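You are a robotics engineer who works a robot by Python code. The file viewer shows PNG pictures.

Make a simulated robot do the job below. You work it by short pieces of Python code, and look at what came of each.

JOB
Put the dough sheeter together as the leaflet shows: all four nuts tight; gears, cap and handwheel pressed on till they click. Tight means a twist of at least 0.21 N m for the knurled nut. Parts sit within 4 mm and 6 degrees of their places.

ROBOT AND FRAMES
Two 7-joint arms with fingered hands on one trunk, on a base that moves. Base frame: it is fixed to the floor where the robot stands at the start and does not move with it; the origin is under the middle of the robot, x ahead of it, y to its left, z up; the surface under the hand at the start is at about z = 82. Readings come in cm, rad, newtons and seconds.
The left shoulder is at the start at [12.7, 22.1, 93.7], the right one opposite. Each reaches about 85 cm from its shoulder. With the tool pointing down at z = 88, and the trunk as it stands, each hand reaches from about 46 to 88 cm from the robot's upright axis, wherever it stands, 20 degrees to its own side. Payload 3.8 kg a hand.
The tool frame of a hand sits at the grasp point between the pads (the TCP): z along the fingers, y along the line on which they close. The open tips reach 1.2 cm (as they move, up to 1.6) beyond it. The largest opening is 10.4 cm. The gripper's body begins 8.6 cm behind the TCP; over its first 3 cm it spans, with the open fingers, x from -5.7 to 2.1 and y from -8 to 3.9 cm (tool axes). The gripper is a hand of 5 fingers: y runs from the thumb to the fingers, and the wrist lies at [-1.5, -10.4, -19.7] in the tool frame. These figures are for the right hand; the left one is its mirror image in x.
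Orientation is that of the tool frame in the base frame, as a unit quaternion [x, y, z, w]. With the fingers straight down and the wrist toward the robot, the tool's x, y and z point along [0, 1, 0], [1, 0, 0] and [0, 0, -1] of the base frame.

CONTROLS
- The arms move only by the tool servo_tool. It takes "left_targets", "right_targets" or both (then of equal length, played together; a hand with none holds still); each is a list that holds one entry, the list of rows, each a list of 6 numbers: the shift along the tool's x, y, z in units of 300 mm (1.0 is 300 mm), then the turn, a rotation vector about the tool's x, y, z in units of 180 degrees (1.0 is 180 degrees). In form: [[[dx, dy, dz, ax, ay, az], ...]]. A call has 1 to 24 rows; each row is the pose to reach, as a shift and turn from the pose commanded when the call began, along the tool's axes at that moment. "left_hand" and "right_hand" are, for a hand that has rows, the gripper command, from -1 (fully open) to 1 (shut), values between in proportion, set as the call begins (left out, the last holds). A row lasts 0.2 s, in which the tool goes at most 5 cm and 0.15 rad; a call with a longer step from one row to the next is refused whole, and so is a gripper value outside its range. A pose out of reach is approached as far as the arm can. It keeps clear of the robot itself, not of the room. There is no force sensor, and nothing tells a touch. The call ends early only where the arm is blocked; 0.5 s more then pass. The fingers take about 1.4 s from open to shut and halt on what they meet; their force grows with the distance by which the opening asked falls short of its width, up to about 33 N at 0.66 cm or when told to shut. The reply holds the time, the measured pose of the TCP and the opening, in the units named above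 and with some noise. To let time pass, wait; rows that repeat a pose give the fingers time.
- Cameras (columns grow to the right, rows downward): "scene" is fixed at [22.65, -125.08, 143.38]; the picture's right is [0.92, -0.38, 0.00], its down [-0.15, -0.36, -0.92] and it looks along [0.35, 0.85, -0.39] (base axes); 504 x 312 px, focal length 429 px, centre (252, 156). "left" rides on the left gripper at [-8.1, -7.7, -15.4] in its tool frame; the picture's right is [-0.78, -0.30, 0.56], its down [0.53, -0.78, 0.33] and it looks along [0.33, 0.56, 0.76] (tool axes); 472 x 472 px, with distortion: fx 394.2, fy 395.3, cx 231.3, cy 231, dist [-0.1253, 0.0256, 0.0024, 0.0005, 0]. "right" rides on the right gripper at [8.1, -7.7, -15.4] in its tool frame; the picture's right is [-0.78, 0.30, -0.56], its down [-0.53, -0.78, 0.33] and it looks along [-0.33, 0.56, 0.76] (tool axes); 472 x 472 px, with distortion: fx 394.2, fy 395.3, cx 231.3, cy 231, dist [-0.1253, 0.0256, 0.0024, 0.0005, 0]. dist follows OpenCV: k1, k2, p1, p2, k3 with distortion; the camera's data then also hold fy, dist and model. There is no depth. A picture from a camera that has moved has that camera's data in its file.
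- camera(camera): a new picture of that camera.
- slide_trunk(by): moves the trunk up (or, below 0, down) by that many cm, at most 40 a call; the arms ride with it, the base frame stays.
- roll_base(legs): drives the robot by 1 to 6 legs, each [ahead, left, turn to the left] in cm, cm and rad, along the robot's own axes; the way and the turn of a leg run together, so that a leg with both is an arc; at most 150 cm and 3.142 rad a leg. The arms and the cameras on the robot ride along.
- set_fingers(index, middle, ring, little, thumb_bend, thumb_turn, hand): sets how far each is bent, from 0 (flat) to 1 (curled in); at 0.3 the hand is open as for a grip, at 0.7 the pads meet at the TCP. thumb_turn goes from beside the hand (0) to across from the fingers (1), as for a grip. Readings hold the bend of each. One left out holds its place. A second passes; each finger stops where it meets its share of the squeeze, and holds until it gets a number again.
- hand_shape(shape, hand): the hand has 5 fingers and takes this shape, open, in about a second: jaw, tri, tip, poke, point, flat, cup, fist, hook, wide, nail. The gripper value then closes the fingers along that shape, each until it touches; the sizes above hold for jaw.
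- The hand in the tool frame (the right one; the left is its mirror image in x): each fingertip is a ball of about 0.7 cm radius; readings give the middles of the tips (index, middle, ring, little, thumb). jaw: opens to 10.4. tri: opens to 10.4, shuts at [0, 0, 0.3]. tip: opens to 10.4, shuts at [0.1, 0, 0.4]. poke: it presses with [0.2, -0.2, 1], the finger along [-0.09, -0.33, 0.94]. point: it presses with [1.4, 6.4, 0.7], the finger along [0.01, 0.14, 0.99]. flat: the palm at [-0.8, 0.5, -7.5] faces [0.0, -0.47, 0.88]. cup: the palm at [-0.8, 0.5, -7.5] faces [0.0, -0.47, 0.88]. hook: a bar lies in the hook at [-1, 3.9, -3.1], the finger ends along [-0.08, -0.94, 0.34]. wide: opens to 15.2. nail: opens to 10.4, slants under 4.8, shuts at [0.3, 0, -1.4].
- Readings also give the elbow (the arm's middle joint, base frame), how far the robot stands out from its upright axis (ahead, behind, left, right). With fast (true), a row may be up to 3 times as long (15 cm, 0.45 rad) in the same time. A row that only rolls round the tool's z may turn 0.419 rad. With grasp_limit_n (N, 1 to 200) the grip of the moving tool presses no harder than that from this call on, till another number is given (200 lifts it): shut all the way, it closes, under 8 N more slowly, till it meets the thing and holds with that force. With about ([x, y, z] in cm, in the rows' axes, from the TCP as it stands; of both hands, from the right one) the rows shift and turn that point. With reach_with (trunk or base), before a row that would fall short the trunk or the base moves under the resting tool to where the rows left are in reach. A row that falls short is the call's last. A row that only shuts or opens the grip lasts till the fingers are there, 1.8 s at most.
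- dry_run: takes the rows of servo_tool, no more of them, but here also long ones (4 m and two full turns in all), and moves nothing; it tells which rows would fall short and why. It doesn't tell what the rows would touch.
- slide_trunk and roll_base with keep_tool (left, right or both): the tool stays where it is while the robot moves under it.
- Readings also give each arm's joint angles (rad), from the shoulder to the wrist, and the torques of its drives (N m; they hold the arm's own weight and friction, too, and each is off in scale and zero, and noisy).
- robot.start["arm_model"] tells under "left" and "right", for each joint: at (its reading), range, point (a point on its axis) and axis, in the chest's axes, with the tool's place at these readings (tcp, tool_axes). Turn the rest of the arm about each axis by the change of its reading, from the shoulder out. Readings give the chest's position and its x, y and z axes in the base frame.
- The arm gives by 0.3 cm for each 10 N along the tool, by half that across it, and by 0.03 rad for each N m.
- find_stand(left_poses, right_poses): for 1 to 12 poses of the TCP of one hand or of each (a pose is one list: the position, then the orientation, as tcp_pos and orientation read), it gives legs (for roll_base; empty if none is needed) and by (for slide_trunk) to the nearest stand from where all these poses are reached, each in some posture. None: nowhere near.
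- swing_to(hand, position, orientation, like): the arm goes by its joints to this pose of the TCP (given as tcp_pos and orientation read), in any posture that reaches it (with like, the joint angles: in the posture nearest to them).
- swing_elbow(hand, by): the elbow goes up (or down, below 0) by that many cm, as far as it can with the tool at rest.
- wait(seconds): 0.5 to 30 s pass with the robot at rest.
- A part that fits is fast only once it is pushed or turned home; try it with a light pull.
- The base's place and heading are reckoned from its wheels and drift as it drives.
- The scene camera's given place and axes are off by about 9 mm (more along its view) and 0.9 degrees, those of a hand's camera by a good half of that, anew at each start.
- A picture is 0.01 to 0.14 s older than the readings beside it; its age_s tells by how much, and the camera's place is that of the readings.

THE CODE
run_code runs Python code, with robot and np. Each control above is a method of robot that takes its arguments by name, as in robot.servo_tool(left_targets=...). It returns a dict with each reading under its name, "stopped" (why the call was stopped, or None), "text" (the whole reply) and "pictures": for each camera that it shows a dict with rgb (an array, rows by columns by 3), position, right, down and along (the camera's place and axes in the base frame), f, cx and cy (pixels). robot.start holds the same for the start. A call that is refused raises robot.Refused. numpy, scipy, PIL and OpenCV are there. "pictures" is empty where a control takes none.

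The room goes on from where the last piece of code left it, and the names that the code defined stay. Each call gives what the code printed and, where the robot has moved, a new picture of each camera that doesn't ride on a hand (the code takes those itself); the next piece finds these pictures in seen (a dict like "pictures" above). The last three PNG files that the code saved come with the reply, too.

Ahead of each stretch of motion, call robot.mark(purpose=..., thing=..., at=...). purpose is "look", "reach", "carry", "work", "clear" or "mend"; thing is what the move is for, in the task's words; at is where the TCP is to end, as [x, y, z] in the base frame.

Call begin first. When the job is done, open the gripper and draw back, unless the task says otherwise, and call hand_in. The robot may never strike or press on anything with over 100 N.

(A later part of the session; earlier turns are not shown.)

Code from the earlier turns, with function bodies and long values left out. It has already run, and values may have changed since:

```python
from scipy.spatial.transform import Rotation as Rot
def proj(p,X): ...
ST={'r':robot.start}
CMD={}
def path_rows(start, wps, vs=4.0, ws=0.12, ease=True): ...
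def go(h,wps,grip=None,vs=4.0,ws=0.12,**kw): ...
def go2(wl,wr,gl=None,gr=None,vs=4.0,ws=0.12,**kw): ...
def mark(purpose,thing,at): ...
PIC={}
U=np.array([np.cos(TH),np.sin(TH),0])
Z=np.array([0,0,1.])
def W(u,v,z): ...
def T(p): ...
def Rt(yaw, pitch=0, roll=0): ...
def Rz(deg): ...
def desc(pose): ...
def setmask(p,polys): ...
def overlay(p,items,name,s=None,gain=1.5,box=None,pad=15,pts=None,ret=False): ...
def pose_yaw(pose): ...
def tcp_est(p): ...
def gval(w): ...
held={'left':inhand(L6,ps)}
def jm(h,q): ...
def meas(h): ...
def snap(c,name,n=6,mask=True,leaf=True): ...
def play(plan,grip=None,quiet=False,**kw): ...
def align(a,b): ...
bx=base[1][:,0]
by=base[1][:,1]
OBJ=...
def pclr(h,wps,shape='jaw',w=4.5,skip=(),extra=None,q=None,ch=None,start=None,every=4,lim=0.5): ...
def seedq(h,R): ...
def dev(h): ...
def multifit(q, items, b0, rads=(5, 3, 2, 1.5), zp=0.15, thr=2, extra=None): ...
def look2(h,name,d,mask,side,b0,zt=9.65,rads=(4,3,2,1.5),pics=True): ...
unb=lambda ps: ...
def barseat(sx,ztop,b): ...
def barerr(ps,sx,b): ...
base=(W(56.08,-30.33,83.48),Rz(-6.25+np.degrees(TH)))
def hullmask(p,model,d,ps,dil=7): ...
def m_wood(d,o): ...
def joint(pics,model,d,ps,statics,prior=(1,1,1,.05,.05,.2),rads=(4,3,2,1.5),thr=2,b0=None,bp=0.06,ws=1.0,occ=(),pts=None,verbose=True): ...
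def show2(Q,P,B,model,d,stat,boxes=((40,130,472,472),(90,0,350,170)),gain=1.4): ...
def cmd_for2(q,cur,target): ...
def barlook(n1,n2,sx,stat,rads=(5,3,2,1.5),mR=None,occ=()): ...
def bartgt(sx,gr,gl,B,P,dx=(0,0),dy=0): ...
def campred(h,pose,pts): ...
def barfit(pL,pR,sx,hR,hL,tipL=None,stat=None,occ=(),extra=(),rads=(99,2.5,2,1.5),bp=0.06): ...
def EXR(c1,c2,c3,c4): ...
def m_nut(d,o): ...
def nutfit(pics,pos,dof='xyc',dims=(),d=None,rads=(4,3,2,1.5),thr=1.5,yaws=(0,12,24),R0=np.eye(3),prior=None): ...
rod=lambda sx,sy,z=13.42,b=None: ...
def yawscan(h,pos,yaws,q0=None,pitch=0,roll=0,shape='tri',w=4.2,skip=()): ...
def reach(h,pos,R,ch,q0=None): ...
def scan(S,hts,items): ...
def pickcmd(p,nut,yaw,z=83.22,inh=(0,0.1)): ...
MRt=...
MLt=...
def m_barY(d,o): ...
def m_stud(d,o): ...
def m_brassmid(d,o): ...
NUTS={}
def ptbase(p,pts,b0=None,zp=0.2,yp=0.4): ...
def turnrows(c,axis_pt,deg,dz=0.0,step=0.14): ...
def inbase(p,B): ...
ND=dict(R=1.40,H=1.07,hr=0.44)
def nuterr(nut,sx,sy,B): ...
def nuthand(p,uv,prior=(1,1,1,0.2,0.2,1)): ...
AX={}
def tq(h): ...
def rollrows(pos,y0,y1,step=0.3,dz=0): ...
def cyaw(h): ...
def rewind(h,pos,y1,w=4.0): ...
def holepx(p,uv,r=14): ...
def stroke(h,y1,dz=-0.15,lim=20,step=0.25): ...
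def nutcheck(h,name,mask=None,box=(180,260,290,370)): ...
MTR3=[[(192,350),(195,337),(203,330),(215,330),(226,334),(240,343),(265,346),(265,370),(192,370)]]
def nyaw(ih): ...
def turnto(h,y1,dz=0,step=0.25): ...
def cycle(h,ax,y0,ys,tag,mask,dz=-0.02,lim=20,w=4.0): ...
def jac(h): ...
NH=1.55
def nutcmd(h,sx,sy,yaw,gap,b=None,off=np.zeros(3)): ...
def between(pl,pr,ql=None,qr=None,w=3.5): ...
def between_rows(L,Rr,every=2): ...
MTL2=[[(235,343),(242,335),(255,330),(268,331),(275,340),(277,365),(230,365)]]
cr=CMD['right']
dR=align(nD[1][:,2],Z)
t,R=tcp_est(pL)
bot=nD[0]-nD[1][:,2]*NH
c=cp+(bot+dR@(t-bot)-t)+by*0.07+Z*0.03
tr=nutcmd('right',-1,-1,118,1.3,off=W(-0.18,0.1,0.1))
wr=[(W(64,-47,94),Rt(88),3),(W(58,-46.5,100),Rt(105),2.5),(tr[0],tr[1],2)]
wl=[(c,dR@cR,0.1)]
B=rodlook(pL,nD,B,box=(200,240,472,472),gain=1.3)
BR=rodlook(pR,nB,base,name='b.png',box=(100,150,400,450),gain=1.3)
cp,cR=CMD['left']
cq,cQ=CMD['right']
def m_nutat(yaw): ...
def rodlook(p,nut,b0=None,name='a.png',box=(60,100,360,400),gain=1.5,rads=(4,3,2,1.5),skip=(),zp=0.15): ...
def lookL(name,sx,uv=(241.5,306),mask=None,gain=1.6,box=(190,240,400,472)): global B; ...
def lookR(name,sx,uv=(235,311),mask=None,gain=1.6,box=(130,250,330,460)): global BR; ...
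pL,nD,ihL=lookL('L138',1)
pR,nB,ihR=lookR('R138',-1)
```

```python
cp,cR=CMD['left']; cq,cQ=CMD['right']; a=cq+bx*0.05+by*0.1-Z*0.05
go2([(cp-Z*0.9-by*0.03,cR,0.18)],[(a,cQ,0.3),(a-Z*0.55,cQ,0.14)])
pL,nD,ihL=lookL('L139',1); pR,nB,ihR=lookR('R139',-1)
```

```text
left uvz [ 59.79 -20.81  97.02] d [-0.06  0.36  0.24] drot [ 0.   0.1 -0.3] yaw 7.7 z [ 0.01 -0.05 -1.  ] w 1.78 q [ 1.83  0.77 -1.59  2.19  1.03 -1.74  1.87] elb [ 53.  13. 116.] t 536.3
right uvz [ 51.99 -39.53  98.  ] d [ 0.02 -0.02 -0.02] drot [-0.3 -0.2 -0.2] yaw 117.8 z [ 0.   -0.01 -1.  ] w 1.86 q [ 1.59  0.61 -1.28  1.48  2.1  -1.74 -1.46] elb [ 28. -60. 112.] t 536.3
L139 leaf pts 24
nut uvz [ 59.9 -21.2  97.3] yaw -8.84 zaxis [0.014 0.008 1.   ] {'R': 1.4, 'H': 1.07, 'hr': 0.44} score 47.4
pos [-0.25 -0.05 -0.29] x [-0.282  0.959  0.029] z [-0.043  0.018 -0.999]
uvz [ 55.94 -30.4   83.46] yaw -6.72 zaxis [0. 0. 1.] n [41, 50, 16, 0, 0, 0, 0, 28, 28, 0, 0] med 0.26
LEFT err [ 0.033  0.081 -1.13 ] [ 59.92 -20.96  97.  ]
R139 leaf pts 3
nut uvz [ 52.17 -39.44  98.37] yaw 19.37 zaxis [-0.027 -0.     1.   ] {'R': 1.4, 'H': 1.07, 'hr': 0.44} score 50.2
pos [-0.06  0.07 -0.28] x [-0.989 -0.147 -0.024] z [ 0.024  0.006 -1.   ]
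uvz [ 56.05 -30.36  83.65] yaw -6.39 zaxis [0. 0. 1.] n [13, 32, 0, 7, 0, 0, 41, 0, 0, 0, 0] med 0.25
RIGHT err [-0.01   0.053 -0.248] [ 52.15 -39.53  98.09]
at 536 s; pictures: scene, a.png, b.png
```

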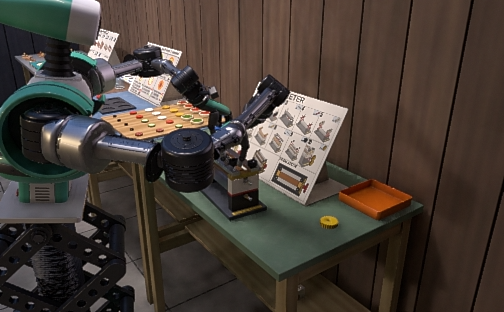

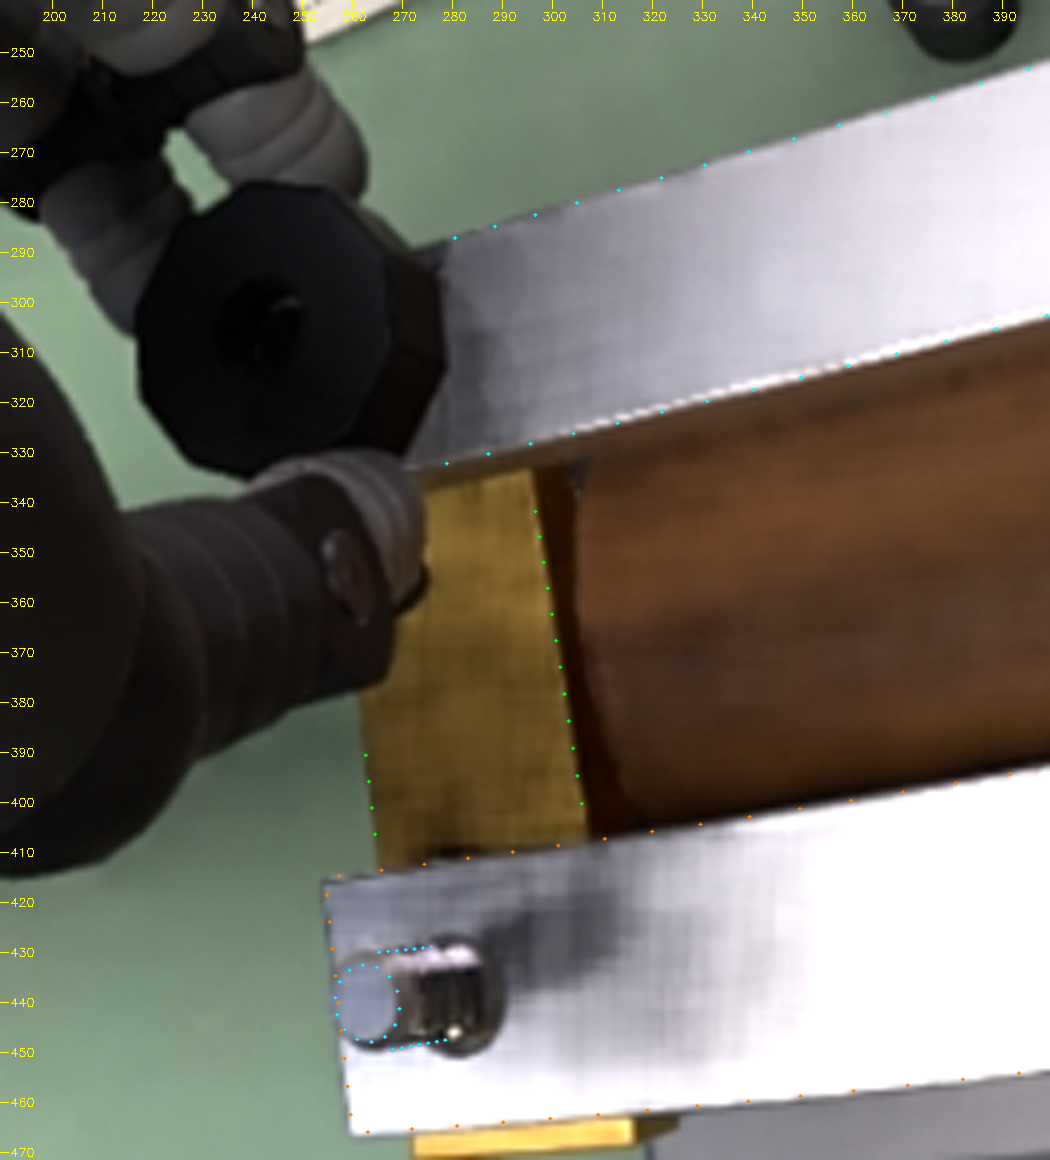

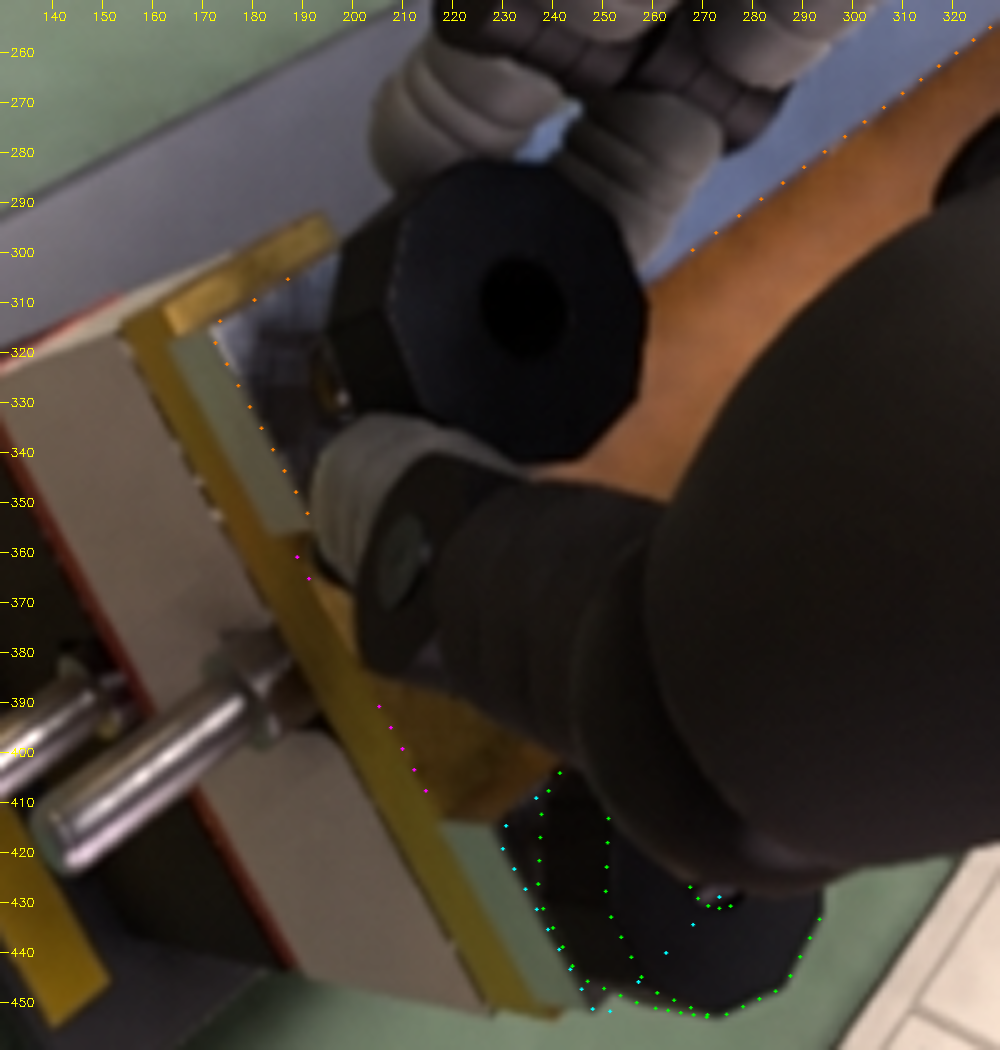

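```python
cq,cQ=CMD['right']
go('right',[(cq-Z*0.45+bx*0.02,cQ,0.15)])
pR,nB,ihR=lookR('R140',-1)
axL=CMD['left'][0]+CMD['left'][1]@ihL[0]; axR=CMD['right'][0]+CMD['right'][1]@ihR[0]; print(T(axL),T(axR))
aL=axL.copy(); aL[2]=96.8; aR=axR.copy(); aR[2]=96.8
L=rollrows(aL,10,-160,0.25); Rr=rollrows(aR,122,-48,0.25)
ql,qr=between_rows(L,Rr,1); print(ql.round(2),qr.round(2),jm('left',ql),jm('right',qr))
yawscan('left',aL,[10,-20,-50,-80,-110,-140,-160,-170],skip=('rods','barF','barB','wood','stack'))
yawscan('right',aR,[122,130,90,50,10,-30,-48,-55],skip=('rods','barF','barB','wood','stack'),w=4.0)
```

```text
right uvz [ 51.83 -39.53  97.47] d [-0.17 -0.02 -0.1 ] drot [-0.3 -0.1 -0.2] yaw 117.8 z [ 0.   -0.01 -1.  ] w 1.82 q [ 1.58  0.61 -1.28  1.48  2.09 -1.74 -1.46] elb [ 28. -60. 111.] t 537.4
R140 leaf pts 3
nut uvz [ 52.27 -39.53  97.76] yaw -16.13 zaxis [0.    0.011 1.   ] {'R': 1.4, 'H': 1.07, 'hr': 0.44} score 44.2
pos [-0.15  0.04 -0.23] x [-0.72  -0.694 -0.   ] z [-0.005  0.005 -1.   ]
uvz [ 56.07 -30.52  83.55] yaw -6.45 zaxis [0. 0. 1.] n [12, 31, 0, 4, 0, 0, 42, 0, 0, 0, 0] med 0.18
RIGHT err [ 0.042  0.108 -0.758] [ 52.15 -39.63  97.53]
[ 59.82877702 -21.41018263  97.07550169] [ 52.1177476  -39.41358202  97.80468884]
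[(7.1, 'cam', 'hand'), (9.2, 'cam', 'hand'), (11.6, 'cam', 'hand'), (11.8, 'hand', 'hand'), (11.2, 'hand', 'hand'), (10.6, 'hand', 'hand'), (10.8, 'hand', 'hand'), (11.5, 'hand', 'hand'), (11.8, 'hand', 'hand'), (10.5, 'hand', 'cam'), (8.4, 'hand', 'cam'), (6.2, 'hand', 'cam')] min (6.2, 'hand', 'cam')
[ 1.69  0.65 -1.45  1.44  2.18 -1.69 -1.57] [ 1.72  0.66 -1.48  2.15  0.99 -1.86  1.85] 0.31587628254428557 0.14501949217273435
10 e 0.000 jm 0.21 [ 1.83  0.7  -1.6   2.14  1.06 -1.8   1.9 ] [(6.0, 'steel', 'tip'), (12.2, 'plate', 'tip'), (12.3, 'cap', 'tip')]
-20 e 0.000 jm 0.27 [ 1.83  0.91 -1.6   2.24  1.03 -1.44  1.39] [(6.2, 'steel', 'tip'), (12.1, 'cap', 'tip'), (12.2, 'plate', 'tip')]
-50 e 0.000 jm 0.31 [ 1.81  1.05 -1.58  2.21  1.23 -1.09  0.74] [(6.7, 'steel', 'tip'), (12.0, 'cap', 'tip'), (12.2, 'plate', 'tip')]
-80 e 0.000 jm 0.46 [ 1.78  1.06 -1.56  2.05  1.66 -0.97 -0.06] [(6.5, 'steel', 'tip'), (12.2, 'cap', 'tip'), (12.2, 'plate', 'tip')]
-110 e 0.000 jm 0.69 [ 1.72  0.96 -1.49  1.82  2.02 -1.16 -0.77] [(6.2, 'steel', 'tip'), (12.2, 'plate', 'tip'), (12.7, 'cap', 'tip')]
-140 e 0.000 jm 0.53 [ 1.69  0.78 -1.46  1.58  2.17 -1.47 -1.28] [(6.0, 'steel', 'tip'), (12.2, 'plate', 'tip'), (12.7, 'nRB', 'curled')]
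-160 e 0.000 jm 0.32 [ 1.69  0.65 -1.46  1.44  2.19 -1.69 -1.57] [(6.0, 'steel', 'tip'), (12.2, 'plate', 'tip'), (12.3, 'nRB', 'curled')]
-170 e 0.000 jm 0.22 [ 1.7   0.59 -1.46  1.38  2.18 -1.79 -1.71] [(6.0, 'steel', 'tip'), (12.2, 'plate', 'tip'), (12.4, 'nRB', 'curled')]
122 e 0.000 jm 0.24 [ 1.58  0.58 -1.29  1.45  2.08 -1.77 -1.53] [(2.4, 'nRB', 'tip'), (6.8, 'steel', 'tip'), (12.2, 'plate', 'tip')]
130 e 0.000 jm 0.16 [ 1.59  0.54 -1.3   1.4   2.08 -1.85 -1.65] [(2.0, 'nRB', 'tip'), (6.8, 'steel', 'tip'), (12.2, 'plate', 'tip')]
90 e 0.000 jm 0.58 [ 1.55  0.79 -1.28  1.68  2.03 -1.43 -1.06] [(2.8, 'nRB', 'curled'), (6.3, 'steel', 'tip'), (12.2, 'plate', 'tip')]
50 e 0.000 jm 0.52 [ 1.6   0.99 -1.35  2.    1.72 -1.08 -0.27] [(1.6, 'nRB', 'tip'), (6.0, 'steel', 'tip'), (12.2, 'plate', 'tip')]
10 e 0.000 jm 0.30 [ 1.68  1.   -1.44  2.22  1.18 -1.17  0.75] [(0.7, 'nRB', 'tip'), (6.0, 'steel', 'tip'), (12.2, 'plate', 'tip')]
-30 e 0.000 jm 0.29 [ 1.71  0.78 -1.48  2.22  0.97 -1.65  1.55] [(1.0, 'nRB', 'tip'), (6.3, 'steel', 'tip'), (12.2, 'plate', 'tip')]
-48 e 0.000 jm 0.14 [ 1.71  0.66 -1.48  2.15  0.99 -1.86  1.85] [(1.5, 'nRB', 'tip'), (6.6, 'steel', 'tip'), (12.2, 'plate', 'tip')]
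-55 e 0.000 jm 0.07 [ 1.71  0.61 -1.48  2.11  1.01 -1.94  1.95] [(1.8, 'nRB', 'tip'), (6.7, 'steel', 'tip'), (12.2, 'plate', 'tip')]
at 537 s; pictures: scene, b.png
```

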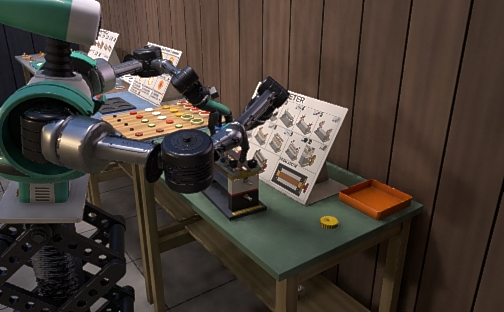

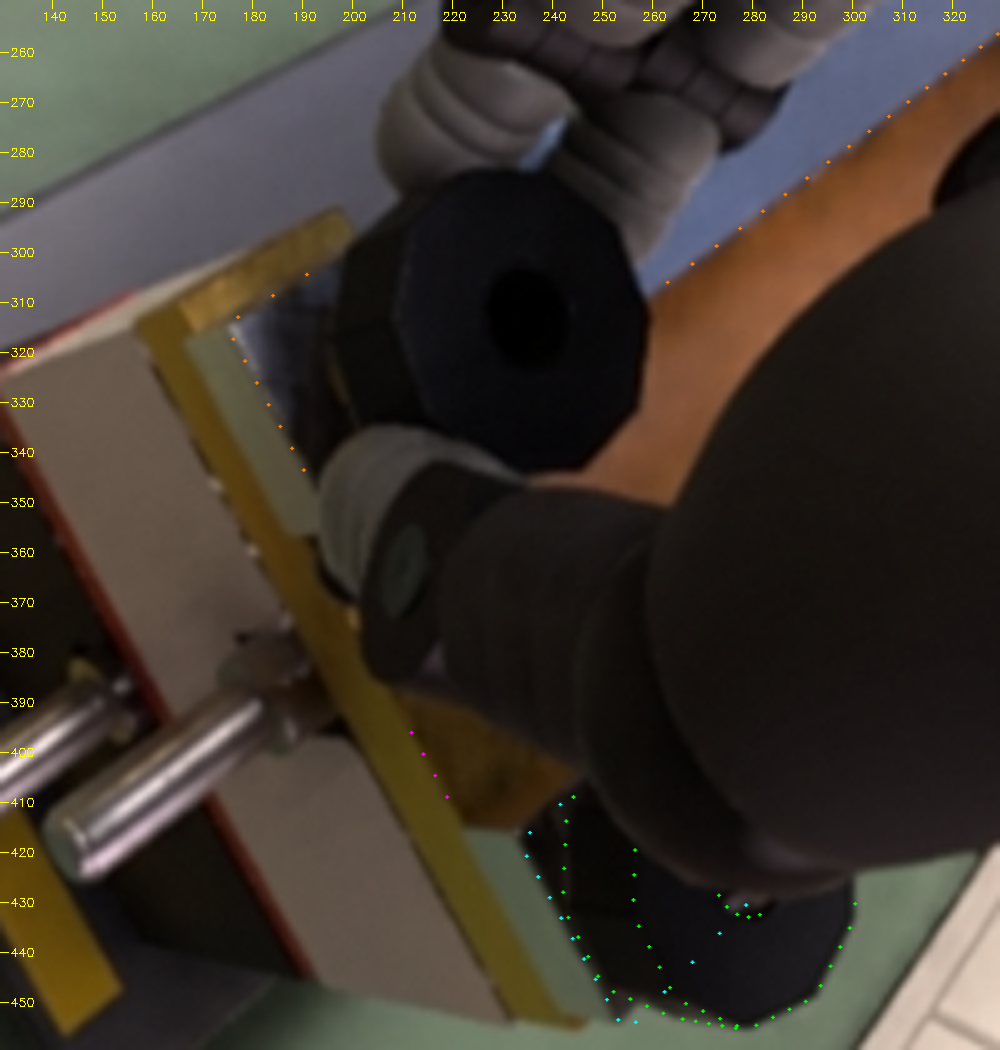

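```python
cq,cQ=CMD['right']
go('right',[(cq-Z*0.5-by*0.02,cQ,0.17)])
pR,nB,ihR=lookR('R141',-1)
cl=(CMD['left'][0]+by*0.07,CMD['left'][1]); cr=CMD['right']
axL=cl[0]+cl[1]@ihL[0]; axR=cr[0]+cr[1]@ihR[0]; print(T(axL),T(axR))
mark('work','knurled nuts',axL)
L=turnrows(cl,axL,-168,-0.1,0.14); Rr=turnrows(cr,axR,-165,-0.1,0.14); print(len(L),len(Rr))
play({'left':L,'right':Rr}); print(ST['r']['left_fingertips'],ST['r']['right_fingertips'])
pR,nB,ihR=nutcheck('right','R142',mask=MTR3); os.replace('a.png','b.png') if 'os' in globals() else None
pL,nD,ihL=nutcheck('left','L142',mask=MTL2,box=(190,255,300,365))
print(T(CMD['left'][0]+CMD['left'][1]@ihL[0]),T(CMD['right'][0]+CMD['right'][1]@ihR[0]))
```

```text
right uvz [ 51.92 -39.46  97.11] d [-0.08  0.08  0.04] drot [-0.2 -0.1 -0.2] yaw 117.8 z [ 0. -0. -1.] w 1.82 q [ 1.59  0.62 -1.31  1.48  2.1  -1.72 -1.47] elb [ 28. -60. 112.] t 538.5
R141 leaf pts 3
nut uvz [ 52.25 -39.42  97.19] yaw -16.20 zaxis [-0.  0.  1.] {'R': 1.4, 'H': 1.07, 'hr': 0.44} score 41.8
pos [-0.16  0.07 -0.2 ] x [-0.719 -0.695  0.001] z [ 0.002 -0.003 -1.   ]
uvz [ 55.98 -30.46  83.56] yaw -6.37 zaxis [0. 0. 1.] n [10, 28, 0, 3, 0, 0, 33, 0, 0, 0, 0] med 0.16
RIGHT err [ 0.088  0.173 -1.341] [ 52.13 -39.56  96.99]
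[ 59.83623467 -21.34058102  97.07550169] [ 52.10612269 -39.40318927  97.27174652]
21 21
left uvz [ 59.84 -21.46  96.87] d [-0.03  0.12  0.19] drot [ 0.1  0.1 -0.2] yaw -160.2 z [-0.02  0.05 -1.  ] w 1.86 q [ 1.67  0.61 -1.43  1.39  2.17 -1.75 -1.54] elb [ 54.   8. 113.] t 543.2
right uvz [ 52.23 -39.25  96.99] d [ 0.05 -0.    0.02] drot [-0.2 -0.5 -0.1] yaw -47.1 z [ 0.01 -0.01 -1.  ] w 1.83 q [ 1.76  0.66 -1.52  2.15  1.01 -1.83  1.86] elb [ 27. -61. 115.] t 543.2
[[-0.93, 1.62, 0.38], [0.8, 1.25, 0.26], [2.56, -0.35, -6.58], [3.68, -0.57, -6.99], [0.03, -1.84, 0.31]] [[0.89, 1.42, 0.38], [-0.99, 1.76, 0.37], [-2.52, -0.4, -6.64], [-3.71, -0.51, -7.14], [-0.09, -1.87, 0.29]]
R142 leaf pts 3
nut uvz [ 52.09 -39.56  97.07] yaw 4.43 zaxis [ 0.    -0.007  1.   ] {'R': 1.4, 'H': 1.07, 'hr': 0.44} score 37.3
pos [-0.2   0.14 -0.2 ] x [0.782 0.623 0.009] z [-0.001  0.016 -1.   ]
tcp [ 52.15 -39.32  96.87] nut yaw in hand 2.5
L142 leaf pts 0
nut uvz [ 59.9  -21.32  97.16] yaw 3.98 zaxis [ 0.01  -0.015  1.   ] {'R': 1.4, 'H': 1.07, 'hr': 0.44} score 51.8
pos [-0.33 -0.04 -0.3 ] x [ 0.269 -0.963 -0.007] z [-0.033 -0.002 -0.999]
tcp [ 59.96 -21.63  96.84] nut yaw in hand -2.4
[ 59.79859241 -21.26908711  96.99356977] [ 52.12679236 -39.4849141   97.17456855]
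at 543 s; pictures: scene, b.png, a.png
```

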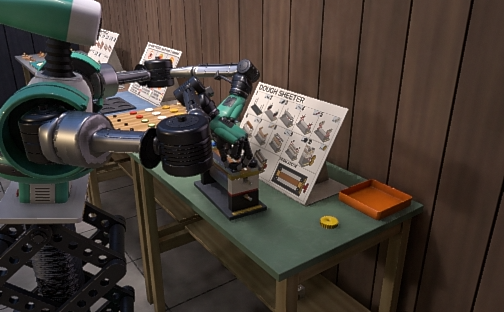

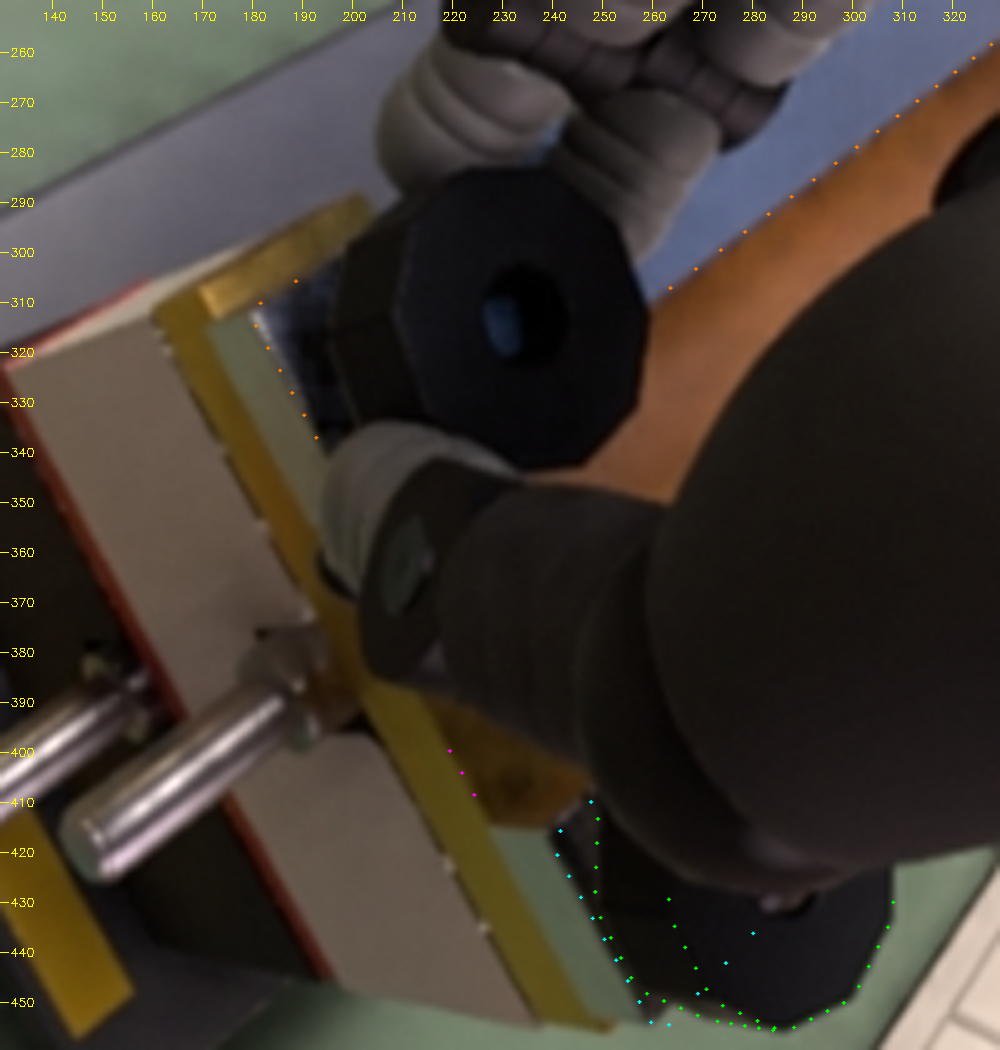

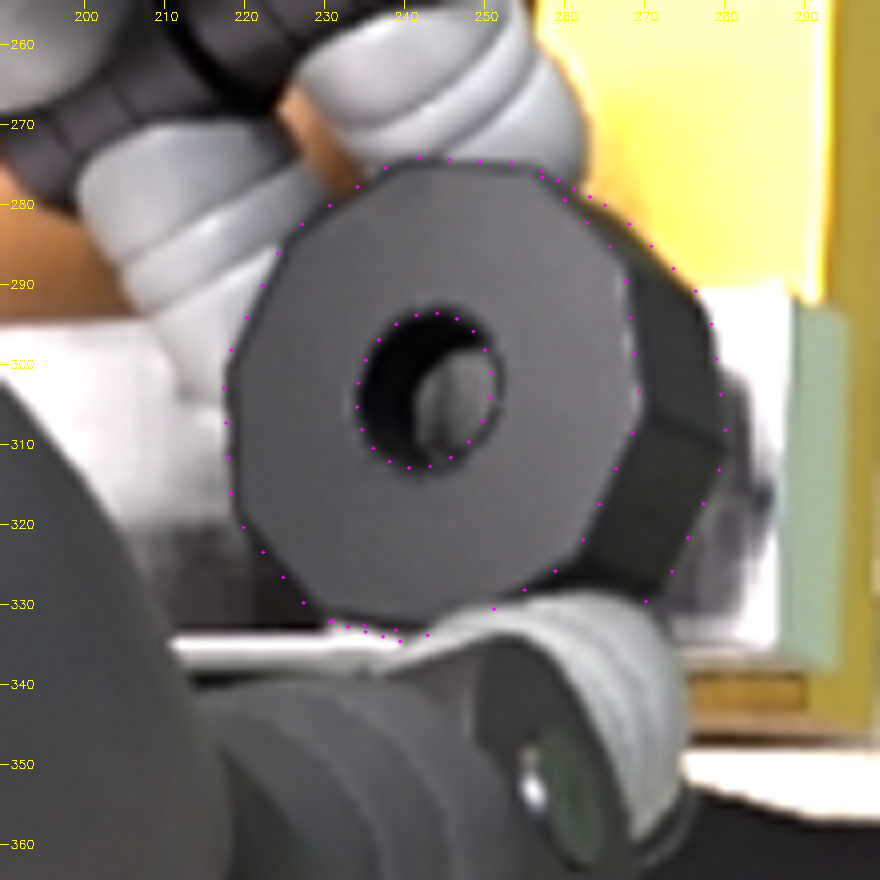

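```python
from scipy.ndimage import map_coordinates as mc
def tipdepth(p,n_):
    g=np.asarray(p['rgb'],np.float32).mean(2); o=np.array(p['position'])-n_[0]; a0=np.arctan2(-o[1],-o[0]); t=a0+np.linspace(-0.9,0.9,13); best=[]
    for d in np.arange(-0.25,0.7,0.01):
        f=lambda r:mc(g,proj(p,n_[0]-Z*d+r*np.c_[np.cos(t),np.sin(t),0*t]).T[::-1],order=1)
        best.append((np.mean(f(0.25)-f(0.35)),d))
    return round(max(best)[1],2),round(float(max(best)[0]),1)
for nm,ang in [('R106',72),('R108',231),('R110',397),('R112',565),('R114',730),('R117',898),('R120',1064),('R123o',1234),('R127o',1400),('R132',1530)]:
    q=PIC[nm]; setmask(q,[])
    import io,contextlib
    with contextlib.redirect_stdout(io.StringIO()): n_,_=nuthand(q,holepx(q,(233,312),6))
    print(nm,ang,tipdepth(q,n_))
print('L',tipdepth(pL,nD),'R',tipdepth(pR,nB))
```

```text
R106 72 (np.float64(0.45), 14.9)
R108 231 (np.float64(0.41), 15.3)
R110 397 (np.float64(0.34), 17.3)
R112 565 (np.float64(0.26), 23.0)
R114 730 (np.float64(0.22), 25.3)
R117 898 (np.float64(0.16), 28.6)
R120 1064 (np.float64(0.09), 30.5)
R123o 1234 (np.float64(0.03), 29.2)
R127o 1400 (np.float64(-0.01), 31.0)
R132 1530 (np.float64(-0.03), 12.1)
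L (np.float64(0.41), 25.8) R (np.float64(0.43), 0.2)
at 543 s; pictures: none, as the robot has not moved
```

```python
import os
AX[(1,1)]=W(59.82,-21.3,96.6); AX[(-1,-1)]=W(52.12,-39.44,96.78)
Y0={'left':10,'right':122}; Y1={'left':-160,'right':-48}
def rewind2(ax,y0=None,w=4.0):
    y0=y0 or Y0; hs=list(ax); play({h:[CMD[h]] for h in hs},{h:gval(w) for h in hs},quiet=True,grasp_limit_n=200); plan={}
    for h in hs:
        y=cyaw(h); y=y-360 if (h=='left' and y>90) else y; rows=[]
        if np.linalg.norm(CMD[h][0]-ax[h])>1e-3 or CMD[h][1][2,2]>-0.99999: rows=path_rows(CMD[h],[(ax[h],Rt(y+5))],0.5,0.12); y+=5
        plan[h]=rows+rollrows(ax[h],y,y0[h],0.33)
    return play(plan,quiet=True)
def peek(h,name,mask=(),show=None):
    p=snap(h,name,mask=False,leaf=False); setmask(p,list(mask))
    with contextlib.redirect_stdout(io.StringIO()): n_,ih=nuthand(p,holepx(p,(233,311) if h=='right' else (239,307),8))
    print(' ',h,name,'depth',tipdepth(p,n_),'in hand',ih[0].round(2),'yaw %.1f abs %.1f'%(nyaw(ih),(pose_yaw(n_)+18)%36-18),'tcp z %.2f'%tcp_est(p)[0][2],'dev',dev(h).round(2),'twist deg %.1f'%twist(h))
    if show: overlay(p,[(m_nut,ND,n_)],show,gain=2.5,box=(180,255,295,370),s=7)
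    return p,n_,ih
def twist(h): return np.degrees(Rot.from_matrix(meas(h)[1]@CMD[h][1].T).as_rotvec()[2])
def stroke2(hs,y1=None,dz=-0.06,lim=15,step=0.25,close=True):
    y1=y1 or Y1
    if close: play({h:[CMD[h]] for h in hs},{h:1 for h in hs},quiet=True,grasp_limit_n=lim)
    return play({h:rollrows(CMD[h][0],cyaw(h),y1[h],step,dz) for h in hs},quiet=True)
MK={'left':MTL2,'right':MTR3}
for k in range(3):
    ax={'left':AX[(1,1)]-Z*0.04*k,'right':AX[(-1,-1)]-Z*0.05*k}
    if not rewind2(ax): break
    o=[peek(h,'%s143_%do'%(h[0].upper(),k),show=s) for h,s in (('left','a.png'),('right','b.png'))]
    if max(np.linalg.norm(x[2][0][:2]) for x in o)>0.45: print('off centre'); break
    if not stroke2(list(ax)): break
    o=[peek(h,'%s143_%dc'%(h[0].upper(),k),MK[h]) for h in ax]
print(ST['r']['t'] if 't' in ST['r'] else '')
```

```text
left L143_0o depth (np.float64(0.69), 1.4) in hand [ 0.05 -0.02 -0.38] yaw -12.7 abs 4.6 tcp z 96.95 dev [0.02 0.1  0.12] twist deg -0.2
  right R143_0o depth (np.float64(0.44), 7.3) in hand [ 0.02  0.1  -0.48] yaw -8.1 abs 4.3 tcp z 96.68 dev [-0.02 -0.12 -0.08] twist deg 0.2
  left L143_0c depth (np.float64(0.39), 8.6) in hand [-0.01 -0.09 -0.51] yaw -14.9 abs 16.7 tcp z 96.76 dev [0.09 0.08 0.17] twist deg -0.1
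  right R143_0c depth (np.float64(0.69), 0.3) in hand [ 0.04  0.11 -0.43] yaw -9.8 abs 15.8 tcp z 96.65 dev [-0.05 -0.07 -0.13] twist deg 0.1
  left L143_1o depth (np.float64(0.35), 0.8) in hand [ 0.05  0.19 -0.37] yaw 11.3 abs 16.6 tcp z 96.71 dev [-0.1  -0.12  0.11] twist deg 0.1
  right R143_1o depth (np.float64(0.39), 7.1) in hand [-0.11 -0.06 -0.48] yaw 16.3 abs 15.4 tcp z 96.59 dev [-0.15  0.05 -0.12] twist deg -0.3
  left L143_1c depth (np.float64(0.59), 4.2) in hand [ 0.06 -0.01 -0.51] yaw 9.2 abs -7.7 tcp z 96.65 dev [0.04 0.13 0.06] twist deg -0.4
  right R143_1c depth (np.float64(0.35), 0.7) in hand [-0.07  0.06 -0.38] yaw 12.5 abs -7.0 tcp z 96.71 dev [ 0.06 -0.03 -0.05] twist deg -0.4
  left L143_2o depth (np.float64(0.26), 4.0) in hand [ 0.03  0.08 -0.51] yaw 0.6 abs -8.7 tcp z 96.60 dev [-0.06 -0.03  0.1 ] twist deg -0.2
  right R143_2o depth (np.float64(0.31), 14.6) in hand [ 0.05  0.14 -0.49] yaw 2.2 abs -6.5 tcp z 96.50 dev [ 0.1   0.06 -0.16] twist deg -0.3
  left L143_2c depth (np.float64(0.51), 2.7) in hand [ 0.04 -0.02 -0.45] yaw -0.7 abs 2.4 tcp z 96.69 dev [0.06 0.15 0.16] twist deg -0.2
  right R143_2c depth (np.float64(0.27), 1.6) in hand [-0.01  0.05 -0.42] yaw -2.7 abs 8.5 tcp z 96.53 dev [ 0.03 -0.17 -0.03] twist deg -0.1
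570.1
at 570 s; pictures: scene, a.png, b.png
```

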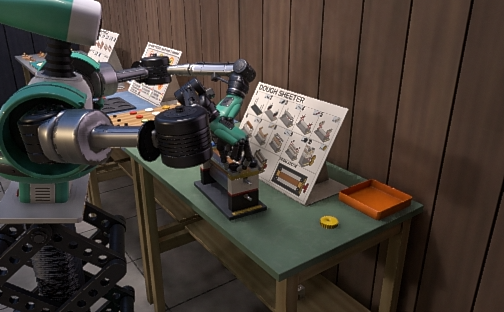

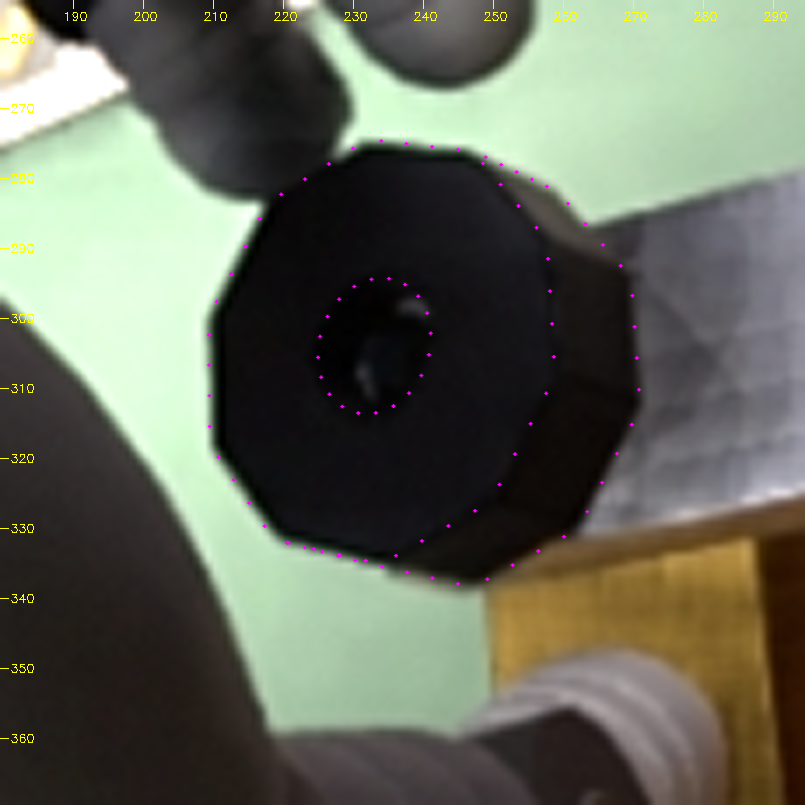

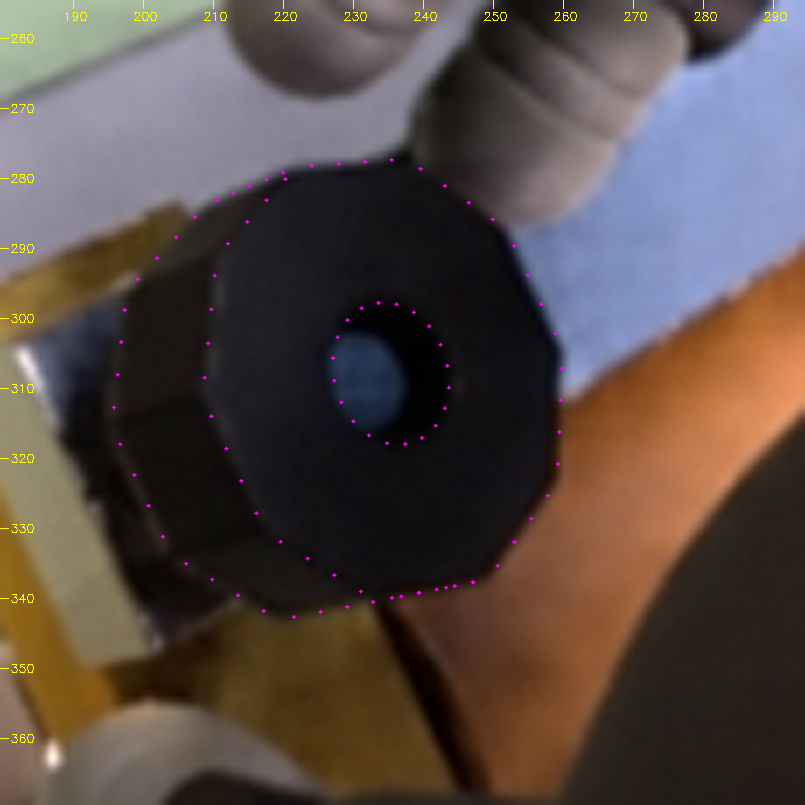

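```python
for k in range(3):
    ax={'left':W(59.82,-21.3,96.48-0.02*k),'right':W(52.12,-39.44,96.66-0.015*k)}
    if not rewind2(ax): break
    o=[peek(h,'%s144_%do'%(h[0].upper(),k),show=s) for h,s in (('left','a.png'),('right','b.png'))]
    if max(np.linalg.norm(x[2][0][:2]) for x in o)>0.45: print('off centre'); break
    if not stroke2(list(ax),dz=-0.04): break
    o=[peek(h,'%s144_%dc'%(h[0].upper(),k),MK[h]) for h in ax]
    if max(twist(h) for h in ax)>0.45: print('resists'); break
```

```text
left L144_0o depth (np.float64(0.23), 4.4) in hand [-0.01  0.1  -0.32] yaw -10.3 abs 2.2 tcp z 96.76 dev [0.   0.09 0.24] twist deg -0.2
  right R144_0o depth (np.float64(0.25), 16.9) in hand [ 0.13  0.09 -0.42] yaw -12.6 abs 8.6 tcp z 96.61 dev [ 0.12  0.08 -0.09] twist deg -0.0
  left L144_0c depth (np.float64(0.19), 16.0) in hand [-0.13 -0.08 -0.37] yaw -11.5 abs 13.4 tcp z 96.56 dev [-0.08 -0.08  0.28] twist deg -0.1
  right R144_0c depth (np.float64(0.2), 3.6) in hand [ 0.11  0.07 -0.34] yaw -15.9 abs -14.2 tcp z 96.51 dev [-0.13 -0.19 -0.06] twist deg -0.0
  left L144_1o depth (np.float64(0.18), 6.4) in hand [-0.01  0.06 -0.33] yaw 13.8 abs 13.9 tcp z 96.57 dev [-0.09  0.1   0.2 ] twist deg -0.2
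  right R144_1o depth (np.float64(0.2), 12.4) in hand [-0.04  0.09 -0.37] yaw 10.1 abs -14.0 tcp z 96.45 dev [-0.01 -0.1  -0.12] twist deg -0.0
  left L144_1c depth (np.float64(0.15), 8.2) in hand [ 0.02  0.03 -0.35] yaw 13.1 abs -11.4 tcp z 96.59 dev [0.13 0.15 0.16] twist deg -0.3
  right R144_1c depth (np.float64(0.15), 5.2) in hand [-0.01  0.13 -0.4 ] yaw 8.9 abs -2.9 tcp z 96.53 dev [-0.12  0.01 -0.19] twist deg -0.2
  left L144_2o depth (np.float64(0.13), 9.8) in hand [-0.1   0.18 -0.39] yaw 3.3 abs -11.5 tcp z 96.58 dev [-0.08  0.12  0.1 ] twist deg -0.2
  right R144_2o depth (np.float64(0.13), 19.0) in hand [ 0.04  0.06 -0.22] yaw -2.0 abs -2.3 tcp z 96.71 dev [0.1  0.05 0.06] twist deg -0.3
  left L144_2c depth (np.float64(0.07), 16.0) in hand [ 0.12  0.04 -0.33] yaw -0.7 abs 2.4 tcp z 96.60 dev [0.11 0.17 0.17] twist deg -0.2
  right R144_2c depth (np.float64(0.1), 6.9) in hand [-0.07  0.09 -0.19] yaw -13.6 abs -16.3 tcp z 96.56 dev [-0.07 -0.11 -0.07] twist deg 0.2
at 599 s; pictures: scene, a.png, b.png
```

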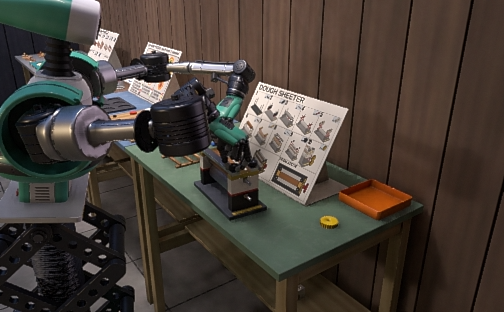

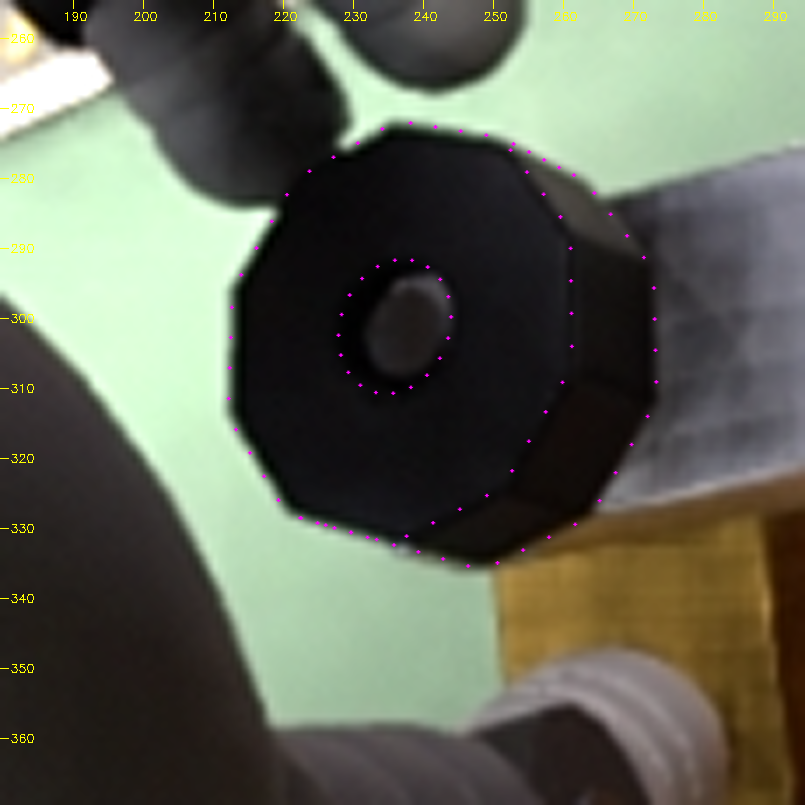

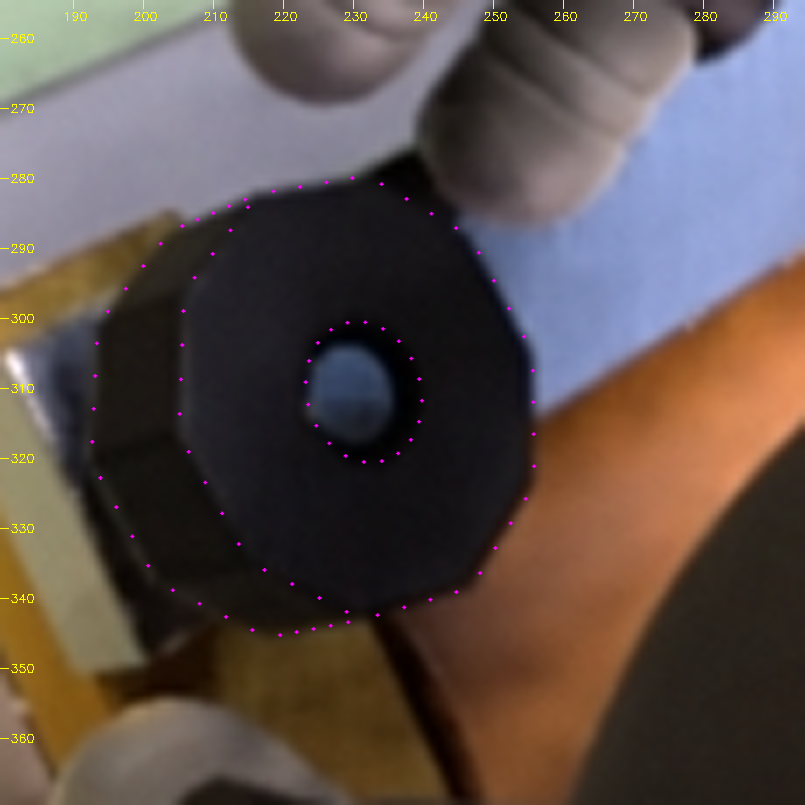

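```python
ax={'left':W(59.80,-21.28,96.42),'right':W(52.14,-39.44,96.6)}
rewind2(ax)
o=[peek(h,'%s145o'%h[0].upper(),show=s) for h,s in (('left','a.png'),('right','b.png'))]
stroke2(list(ax),dz=-0.02)
o=[peek(h,'%s145c'%h[0].upper(),MK[h]) for h in ax]
if max(twist(h) for h in ax)<0.35:
    ax={'left':W(59.80,-21.28,96.40),'right':W(52.14,-39.44,96.58)}
    rewind2(ax)
    o=[peek(h,'%s146o'%h[0].upper(),show=s) for h,s in (('left','a.png'),('right','b.png'))]
```

```text
left L145o depth (np.float64(0.06), 12.0) in hand [-0.01 -0.06 -0.34] yaw -11.7 abs 3.6 tcp z 96.50 dev [0.04 0.09 0.15] twist deg 0.1
  right R145o depth (np.float64(0.08), 19.8) in hand [ 0.06  0.17 -0.3 ] yaw 12.3 abs -16.1 tcp z 96.48 dev [ 0.08  0.04 -0.08] twist deg 0.1
  left L145c depth (np.float64(-0.05), 18.5) in hand [ 0.08  0.09 -0.01] yaw -2.9 abs 4.8 tcp z 96.43 dev [-0.03 -0.1   0.15] twist deg -0.1
  right R145c depth (np.float64(0.06), 8.1) in hand [ 0.39 -0.05 -0.33] yaw -12.1 abs 17.9 tcp z 96.53 dev [-0.2  -0.31  0.02] twist deg -0.2
  left L146o depth (np.float64(0.02), 11.1) in hand [-0.07  0.09 -0.25] yaw -12.9 abs 5.0 tcp z 96.54 dev [-0.06  0.11  0.2 ] twist deg 0.1
  right R146o depth (np.float64(0.02), 21.3) in hand [-0.    0.02 -0.2 ] yaw 15.3 abs 16.9 tcp z 96.55 dev [-0.15  0.22 -0.05] twist deg 0.2
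at 611 s; pictures: scene, a.png, b.png
```

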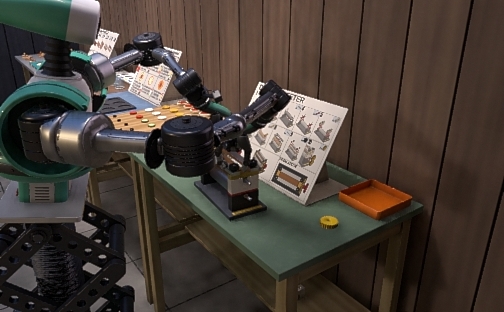

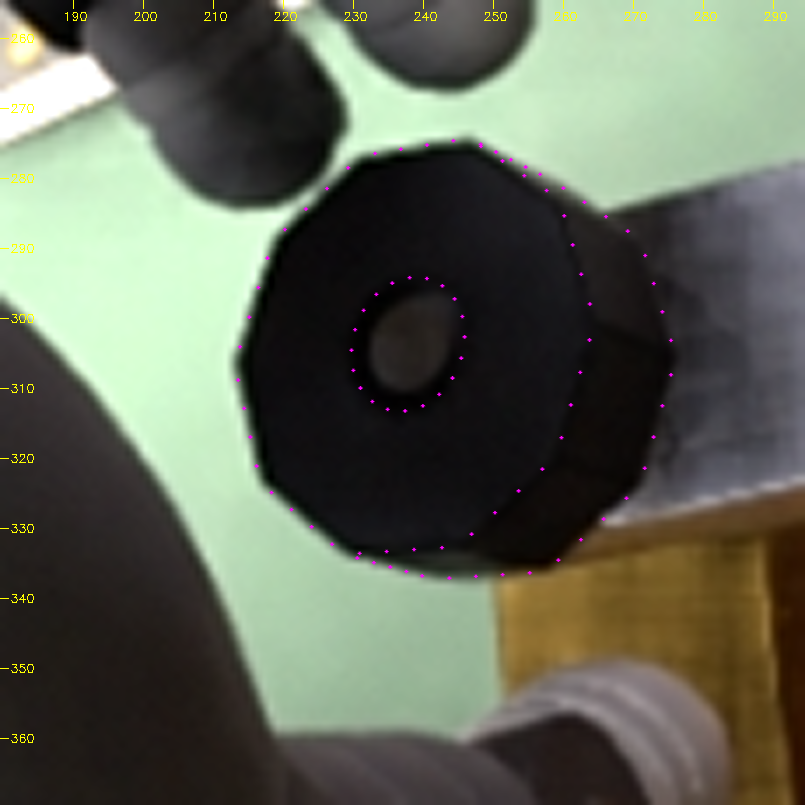

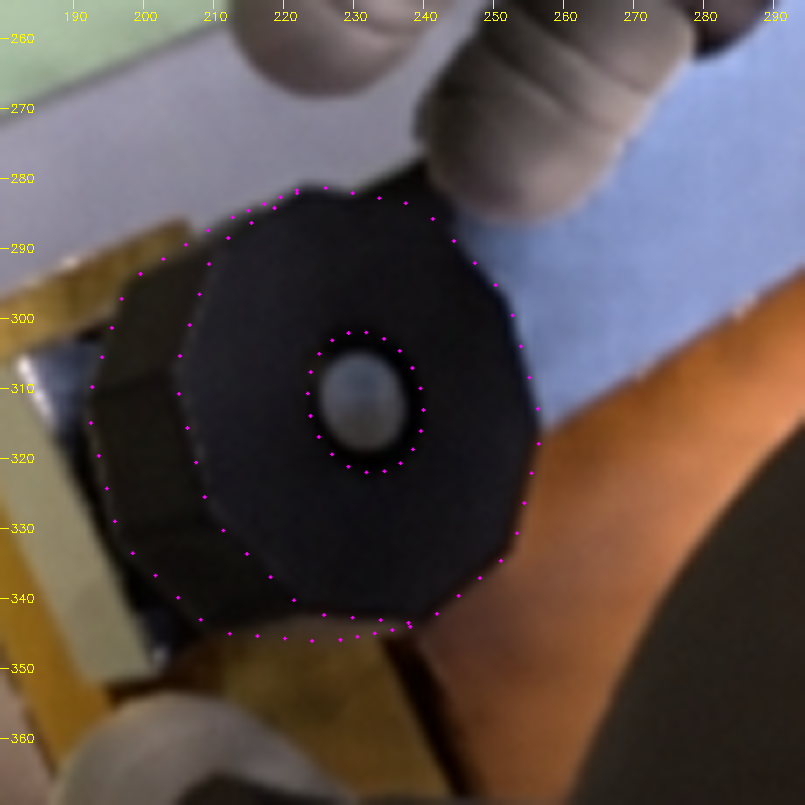

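```python
TW={'left':[], 'right':[]}
def tighten(hs,first=60,lim=20,tag='147',close=True,stop=0.62,base_={'left':-0.15,'right':-0.03}):
    if close: play({h:[CMD[h]] for h in hs},{h:1 for h in hs},quiet=True,grasp_limit_n=lim)
    act={h:first for h in hs}; k=0; done=[]
    while act:
        plan={}
        for h,d in act.items():
            y=cyaw(h); plan[h]=rollrows(CMD[h][0],y,max(y-d,Y1[h]),0.25 if d>30 else 0.15)
        if not play(plan,quiet=True): break
        for h in list(act):
            t=twist(h)-base_[h]; TW[h].append((round(cyaw(h)),round(t,2))); ft=ST['r'][h+'_fingertips']
            p_,n_,ih=peek(h,'%s%s_%d'%(h[0].upper(),tag,k),MK[h],show='a.png' if h=='left' else 'b.png'); print('    yaw %.0f'%cyaw(h),ft[0],ft[1],ft[4],'w',ST['r'][h+'_gripper_width'])
            if t>=stop or ST['r'][h+'_gripper_width']<1.25: act.pop(h); done.append(h)
            elif cyaw(h)<=Y1[h]+1: act.pop(h)
            else: act[h]=10 if t>0.4 else 16 if t>0.22 else 27
        k+=1
    print(TW,done); return done
done=tighten(['left','right'],first=65)
```

```text
left L147_0 depth (np.float64(-0.03), 16.5) in hand [0.61 0.43 0.31] yaw 10.4 abs -11.6 tcp z 96.51 dev [-0.34 -0.04  0.23] twist deg -0.3
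    yaw -55 [-0.89, 0.75, 0.37] [0.87, 1.32, 0.36] [-0.53, -1.04, 0.16] w 1.05
  right R147_0 depth (np.float64(-0.04), 24.5) in hand [ 0.06 -0.04 -0.46] yaw 10.4 abs -7.4 tcp z 96.42 dev [-0.14 -0.18 -0.12] twist deg 0.0
    yaw 57 [0.87, 1.11, 0.43] [-0.88, 1.21, 0.31] [-0.14, -1.42, 0.19] w 1.33
  right R147_1 depth (np.float64(0.0), 28.3) in hand [ 0.    0.11 -0.3 ] yaw 7.4 abs 4.6 tcp z 96.55 dev [-0.16 -0.17 -0.09] twist deg 0.0
    yaw 30 [0.88, 1.15, 0.43] [-0.88, 1.21, 0.31] [0.0, -1.42, 0.19] w 1.18
{'left': [(-55, np.float64(-0.14))], 'right': [(57, np.float64(0.06)), (30, np.float64(0.07))]} ['left', 'right']
at 616 s; pictures: scene, a.png, b.png
```

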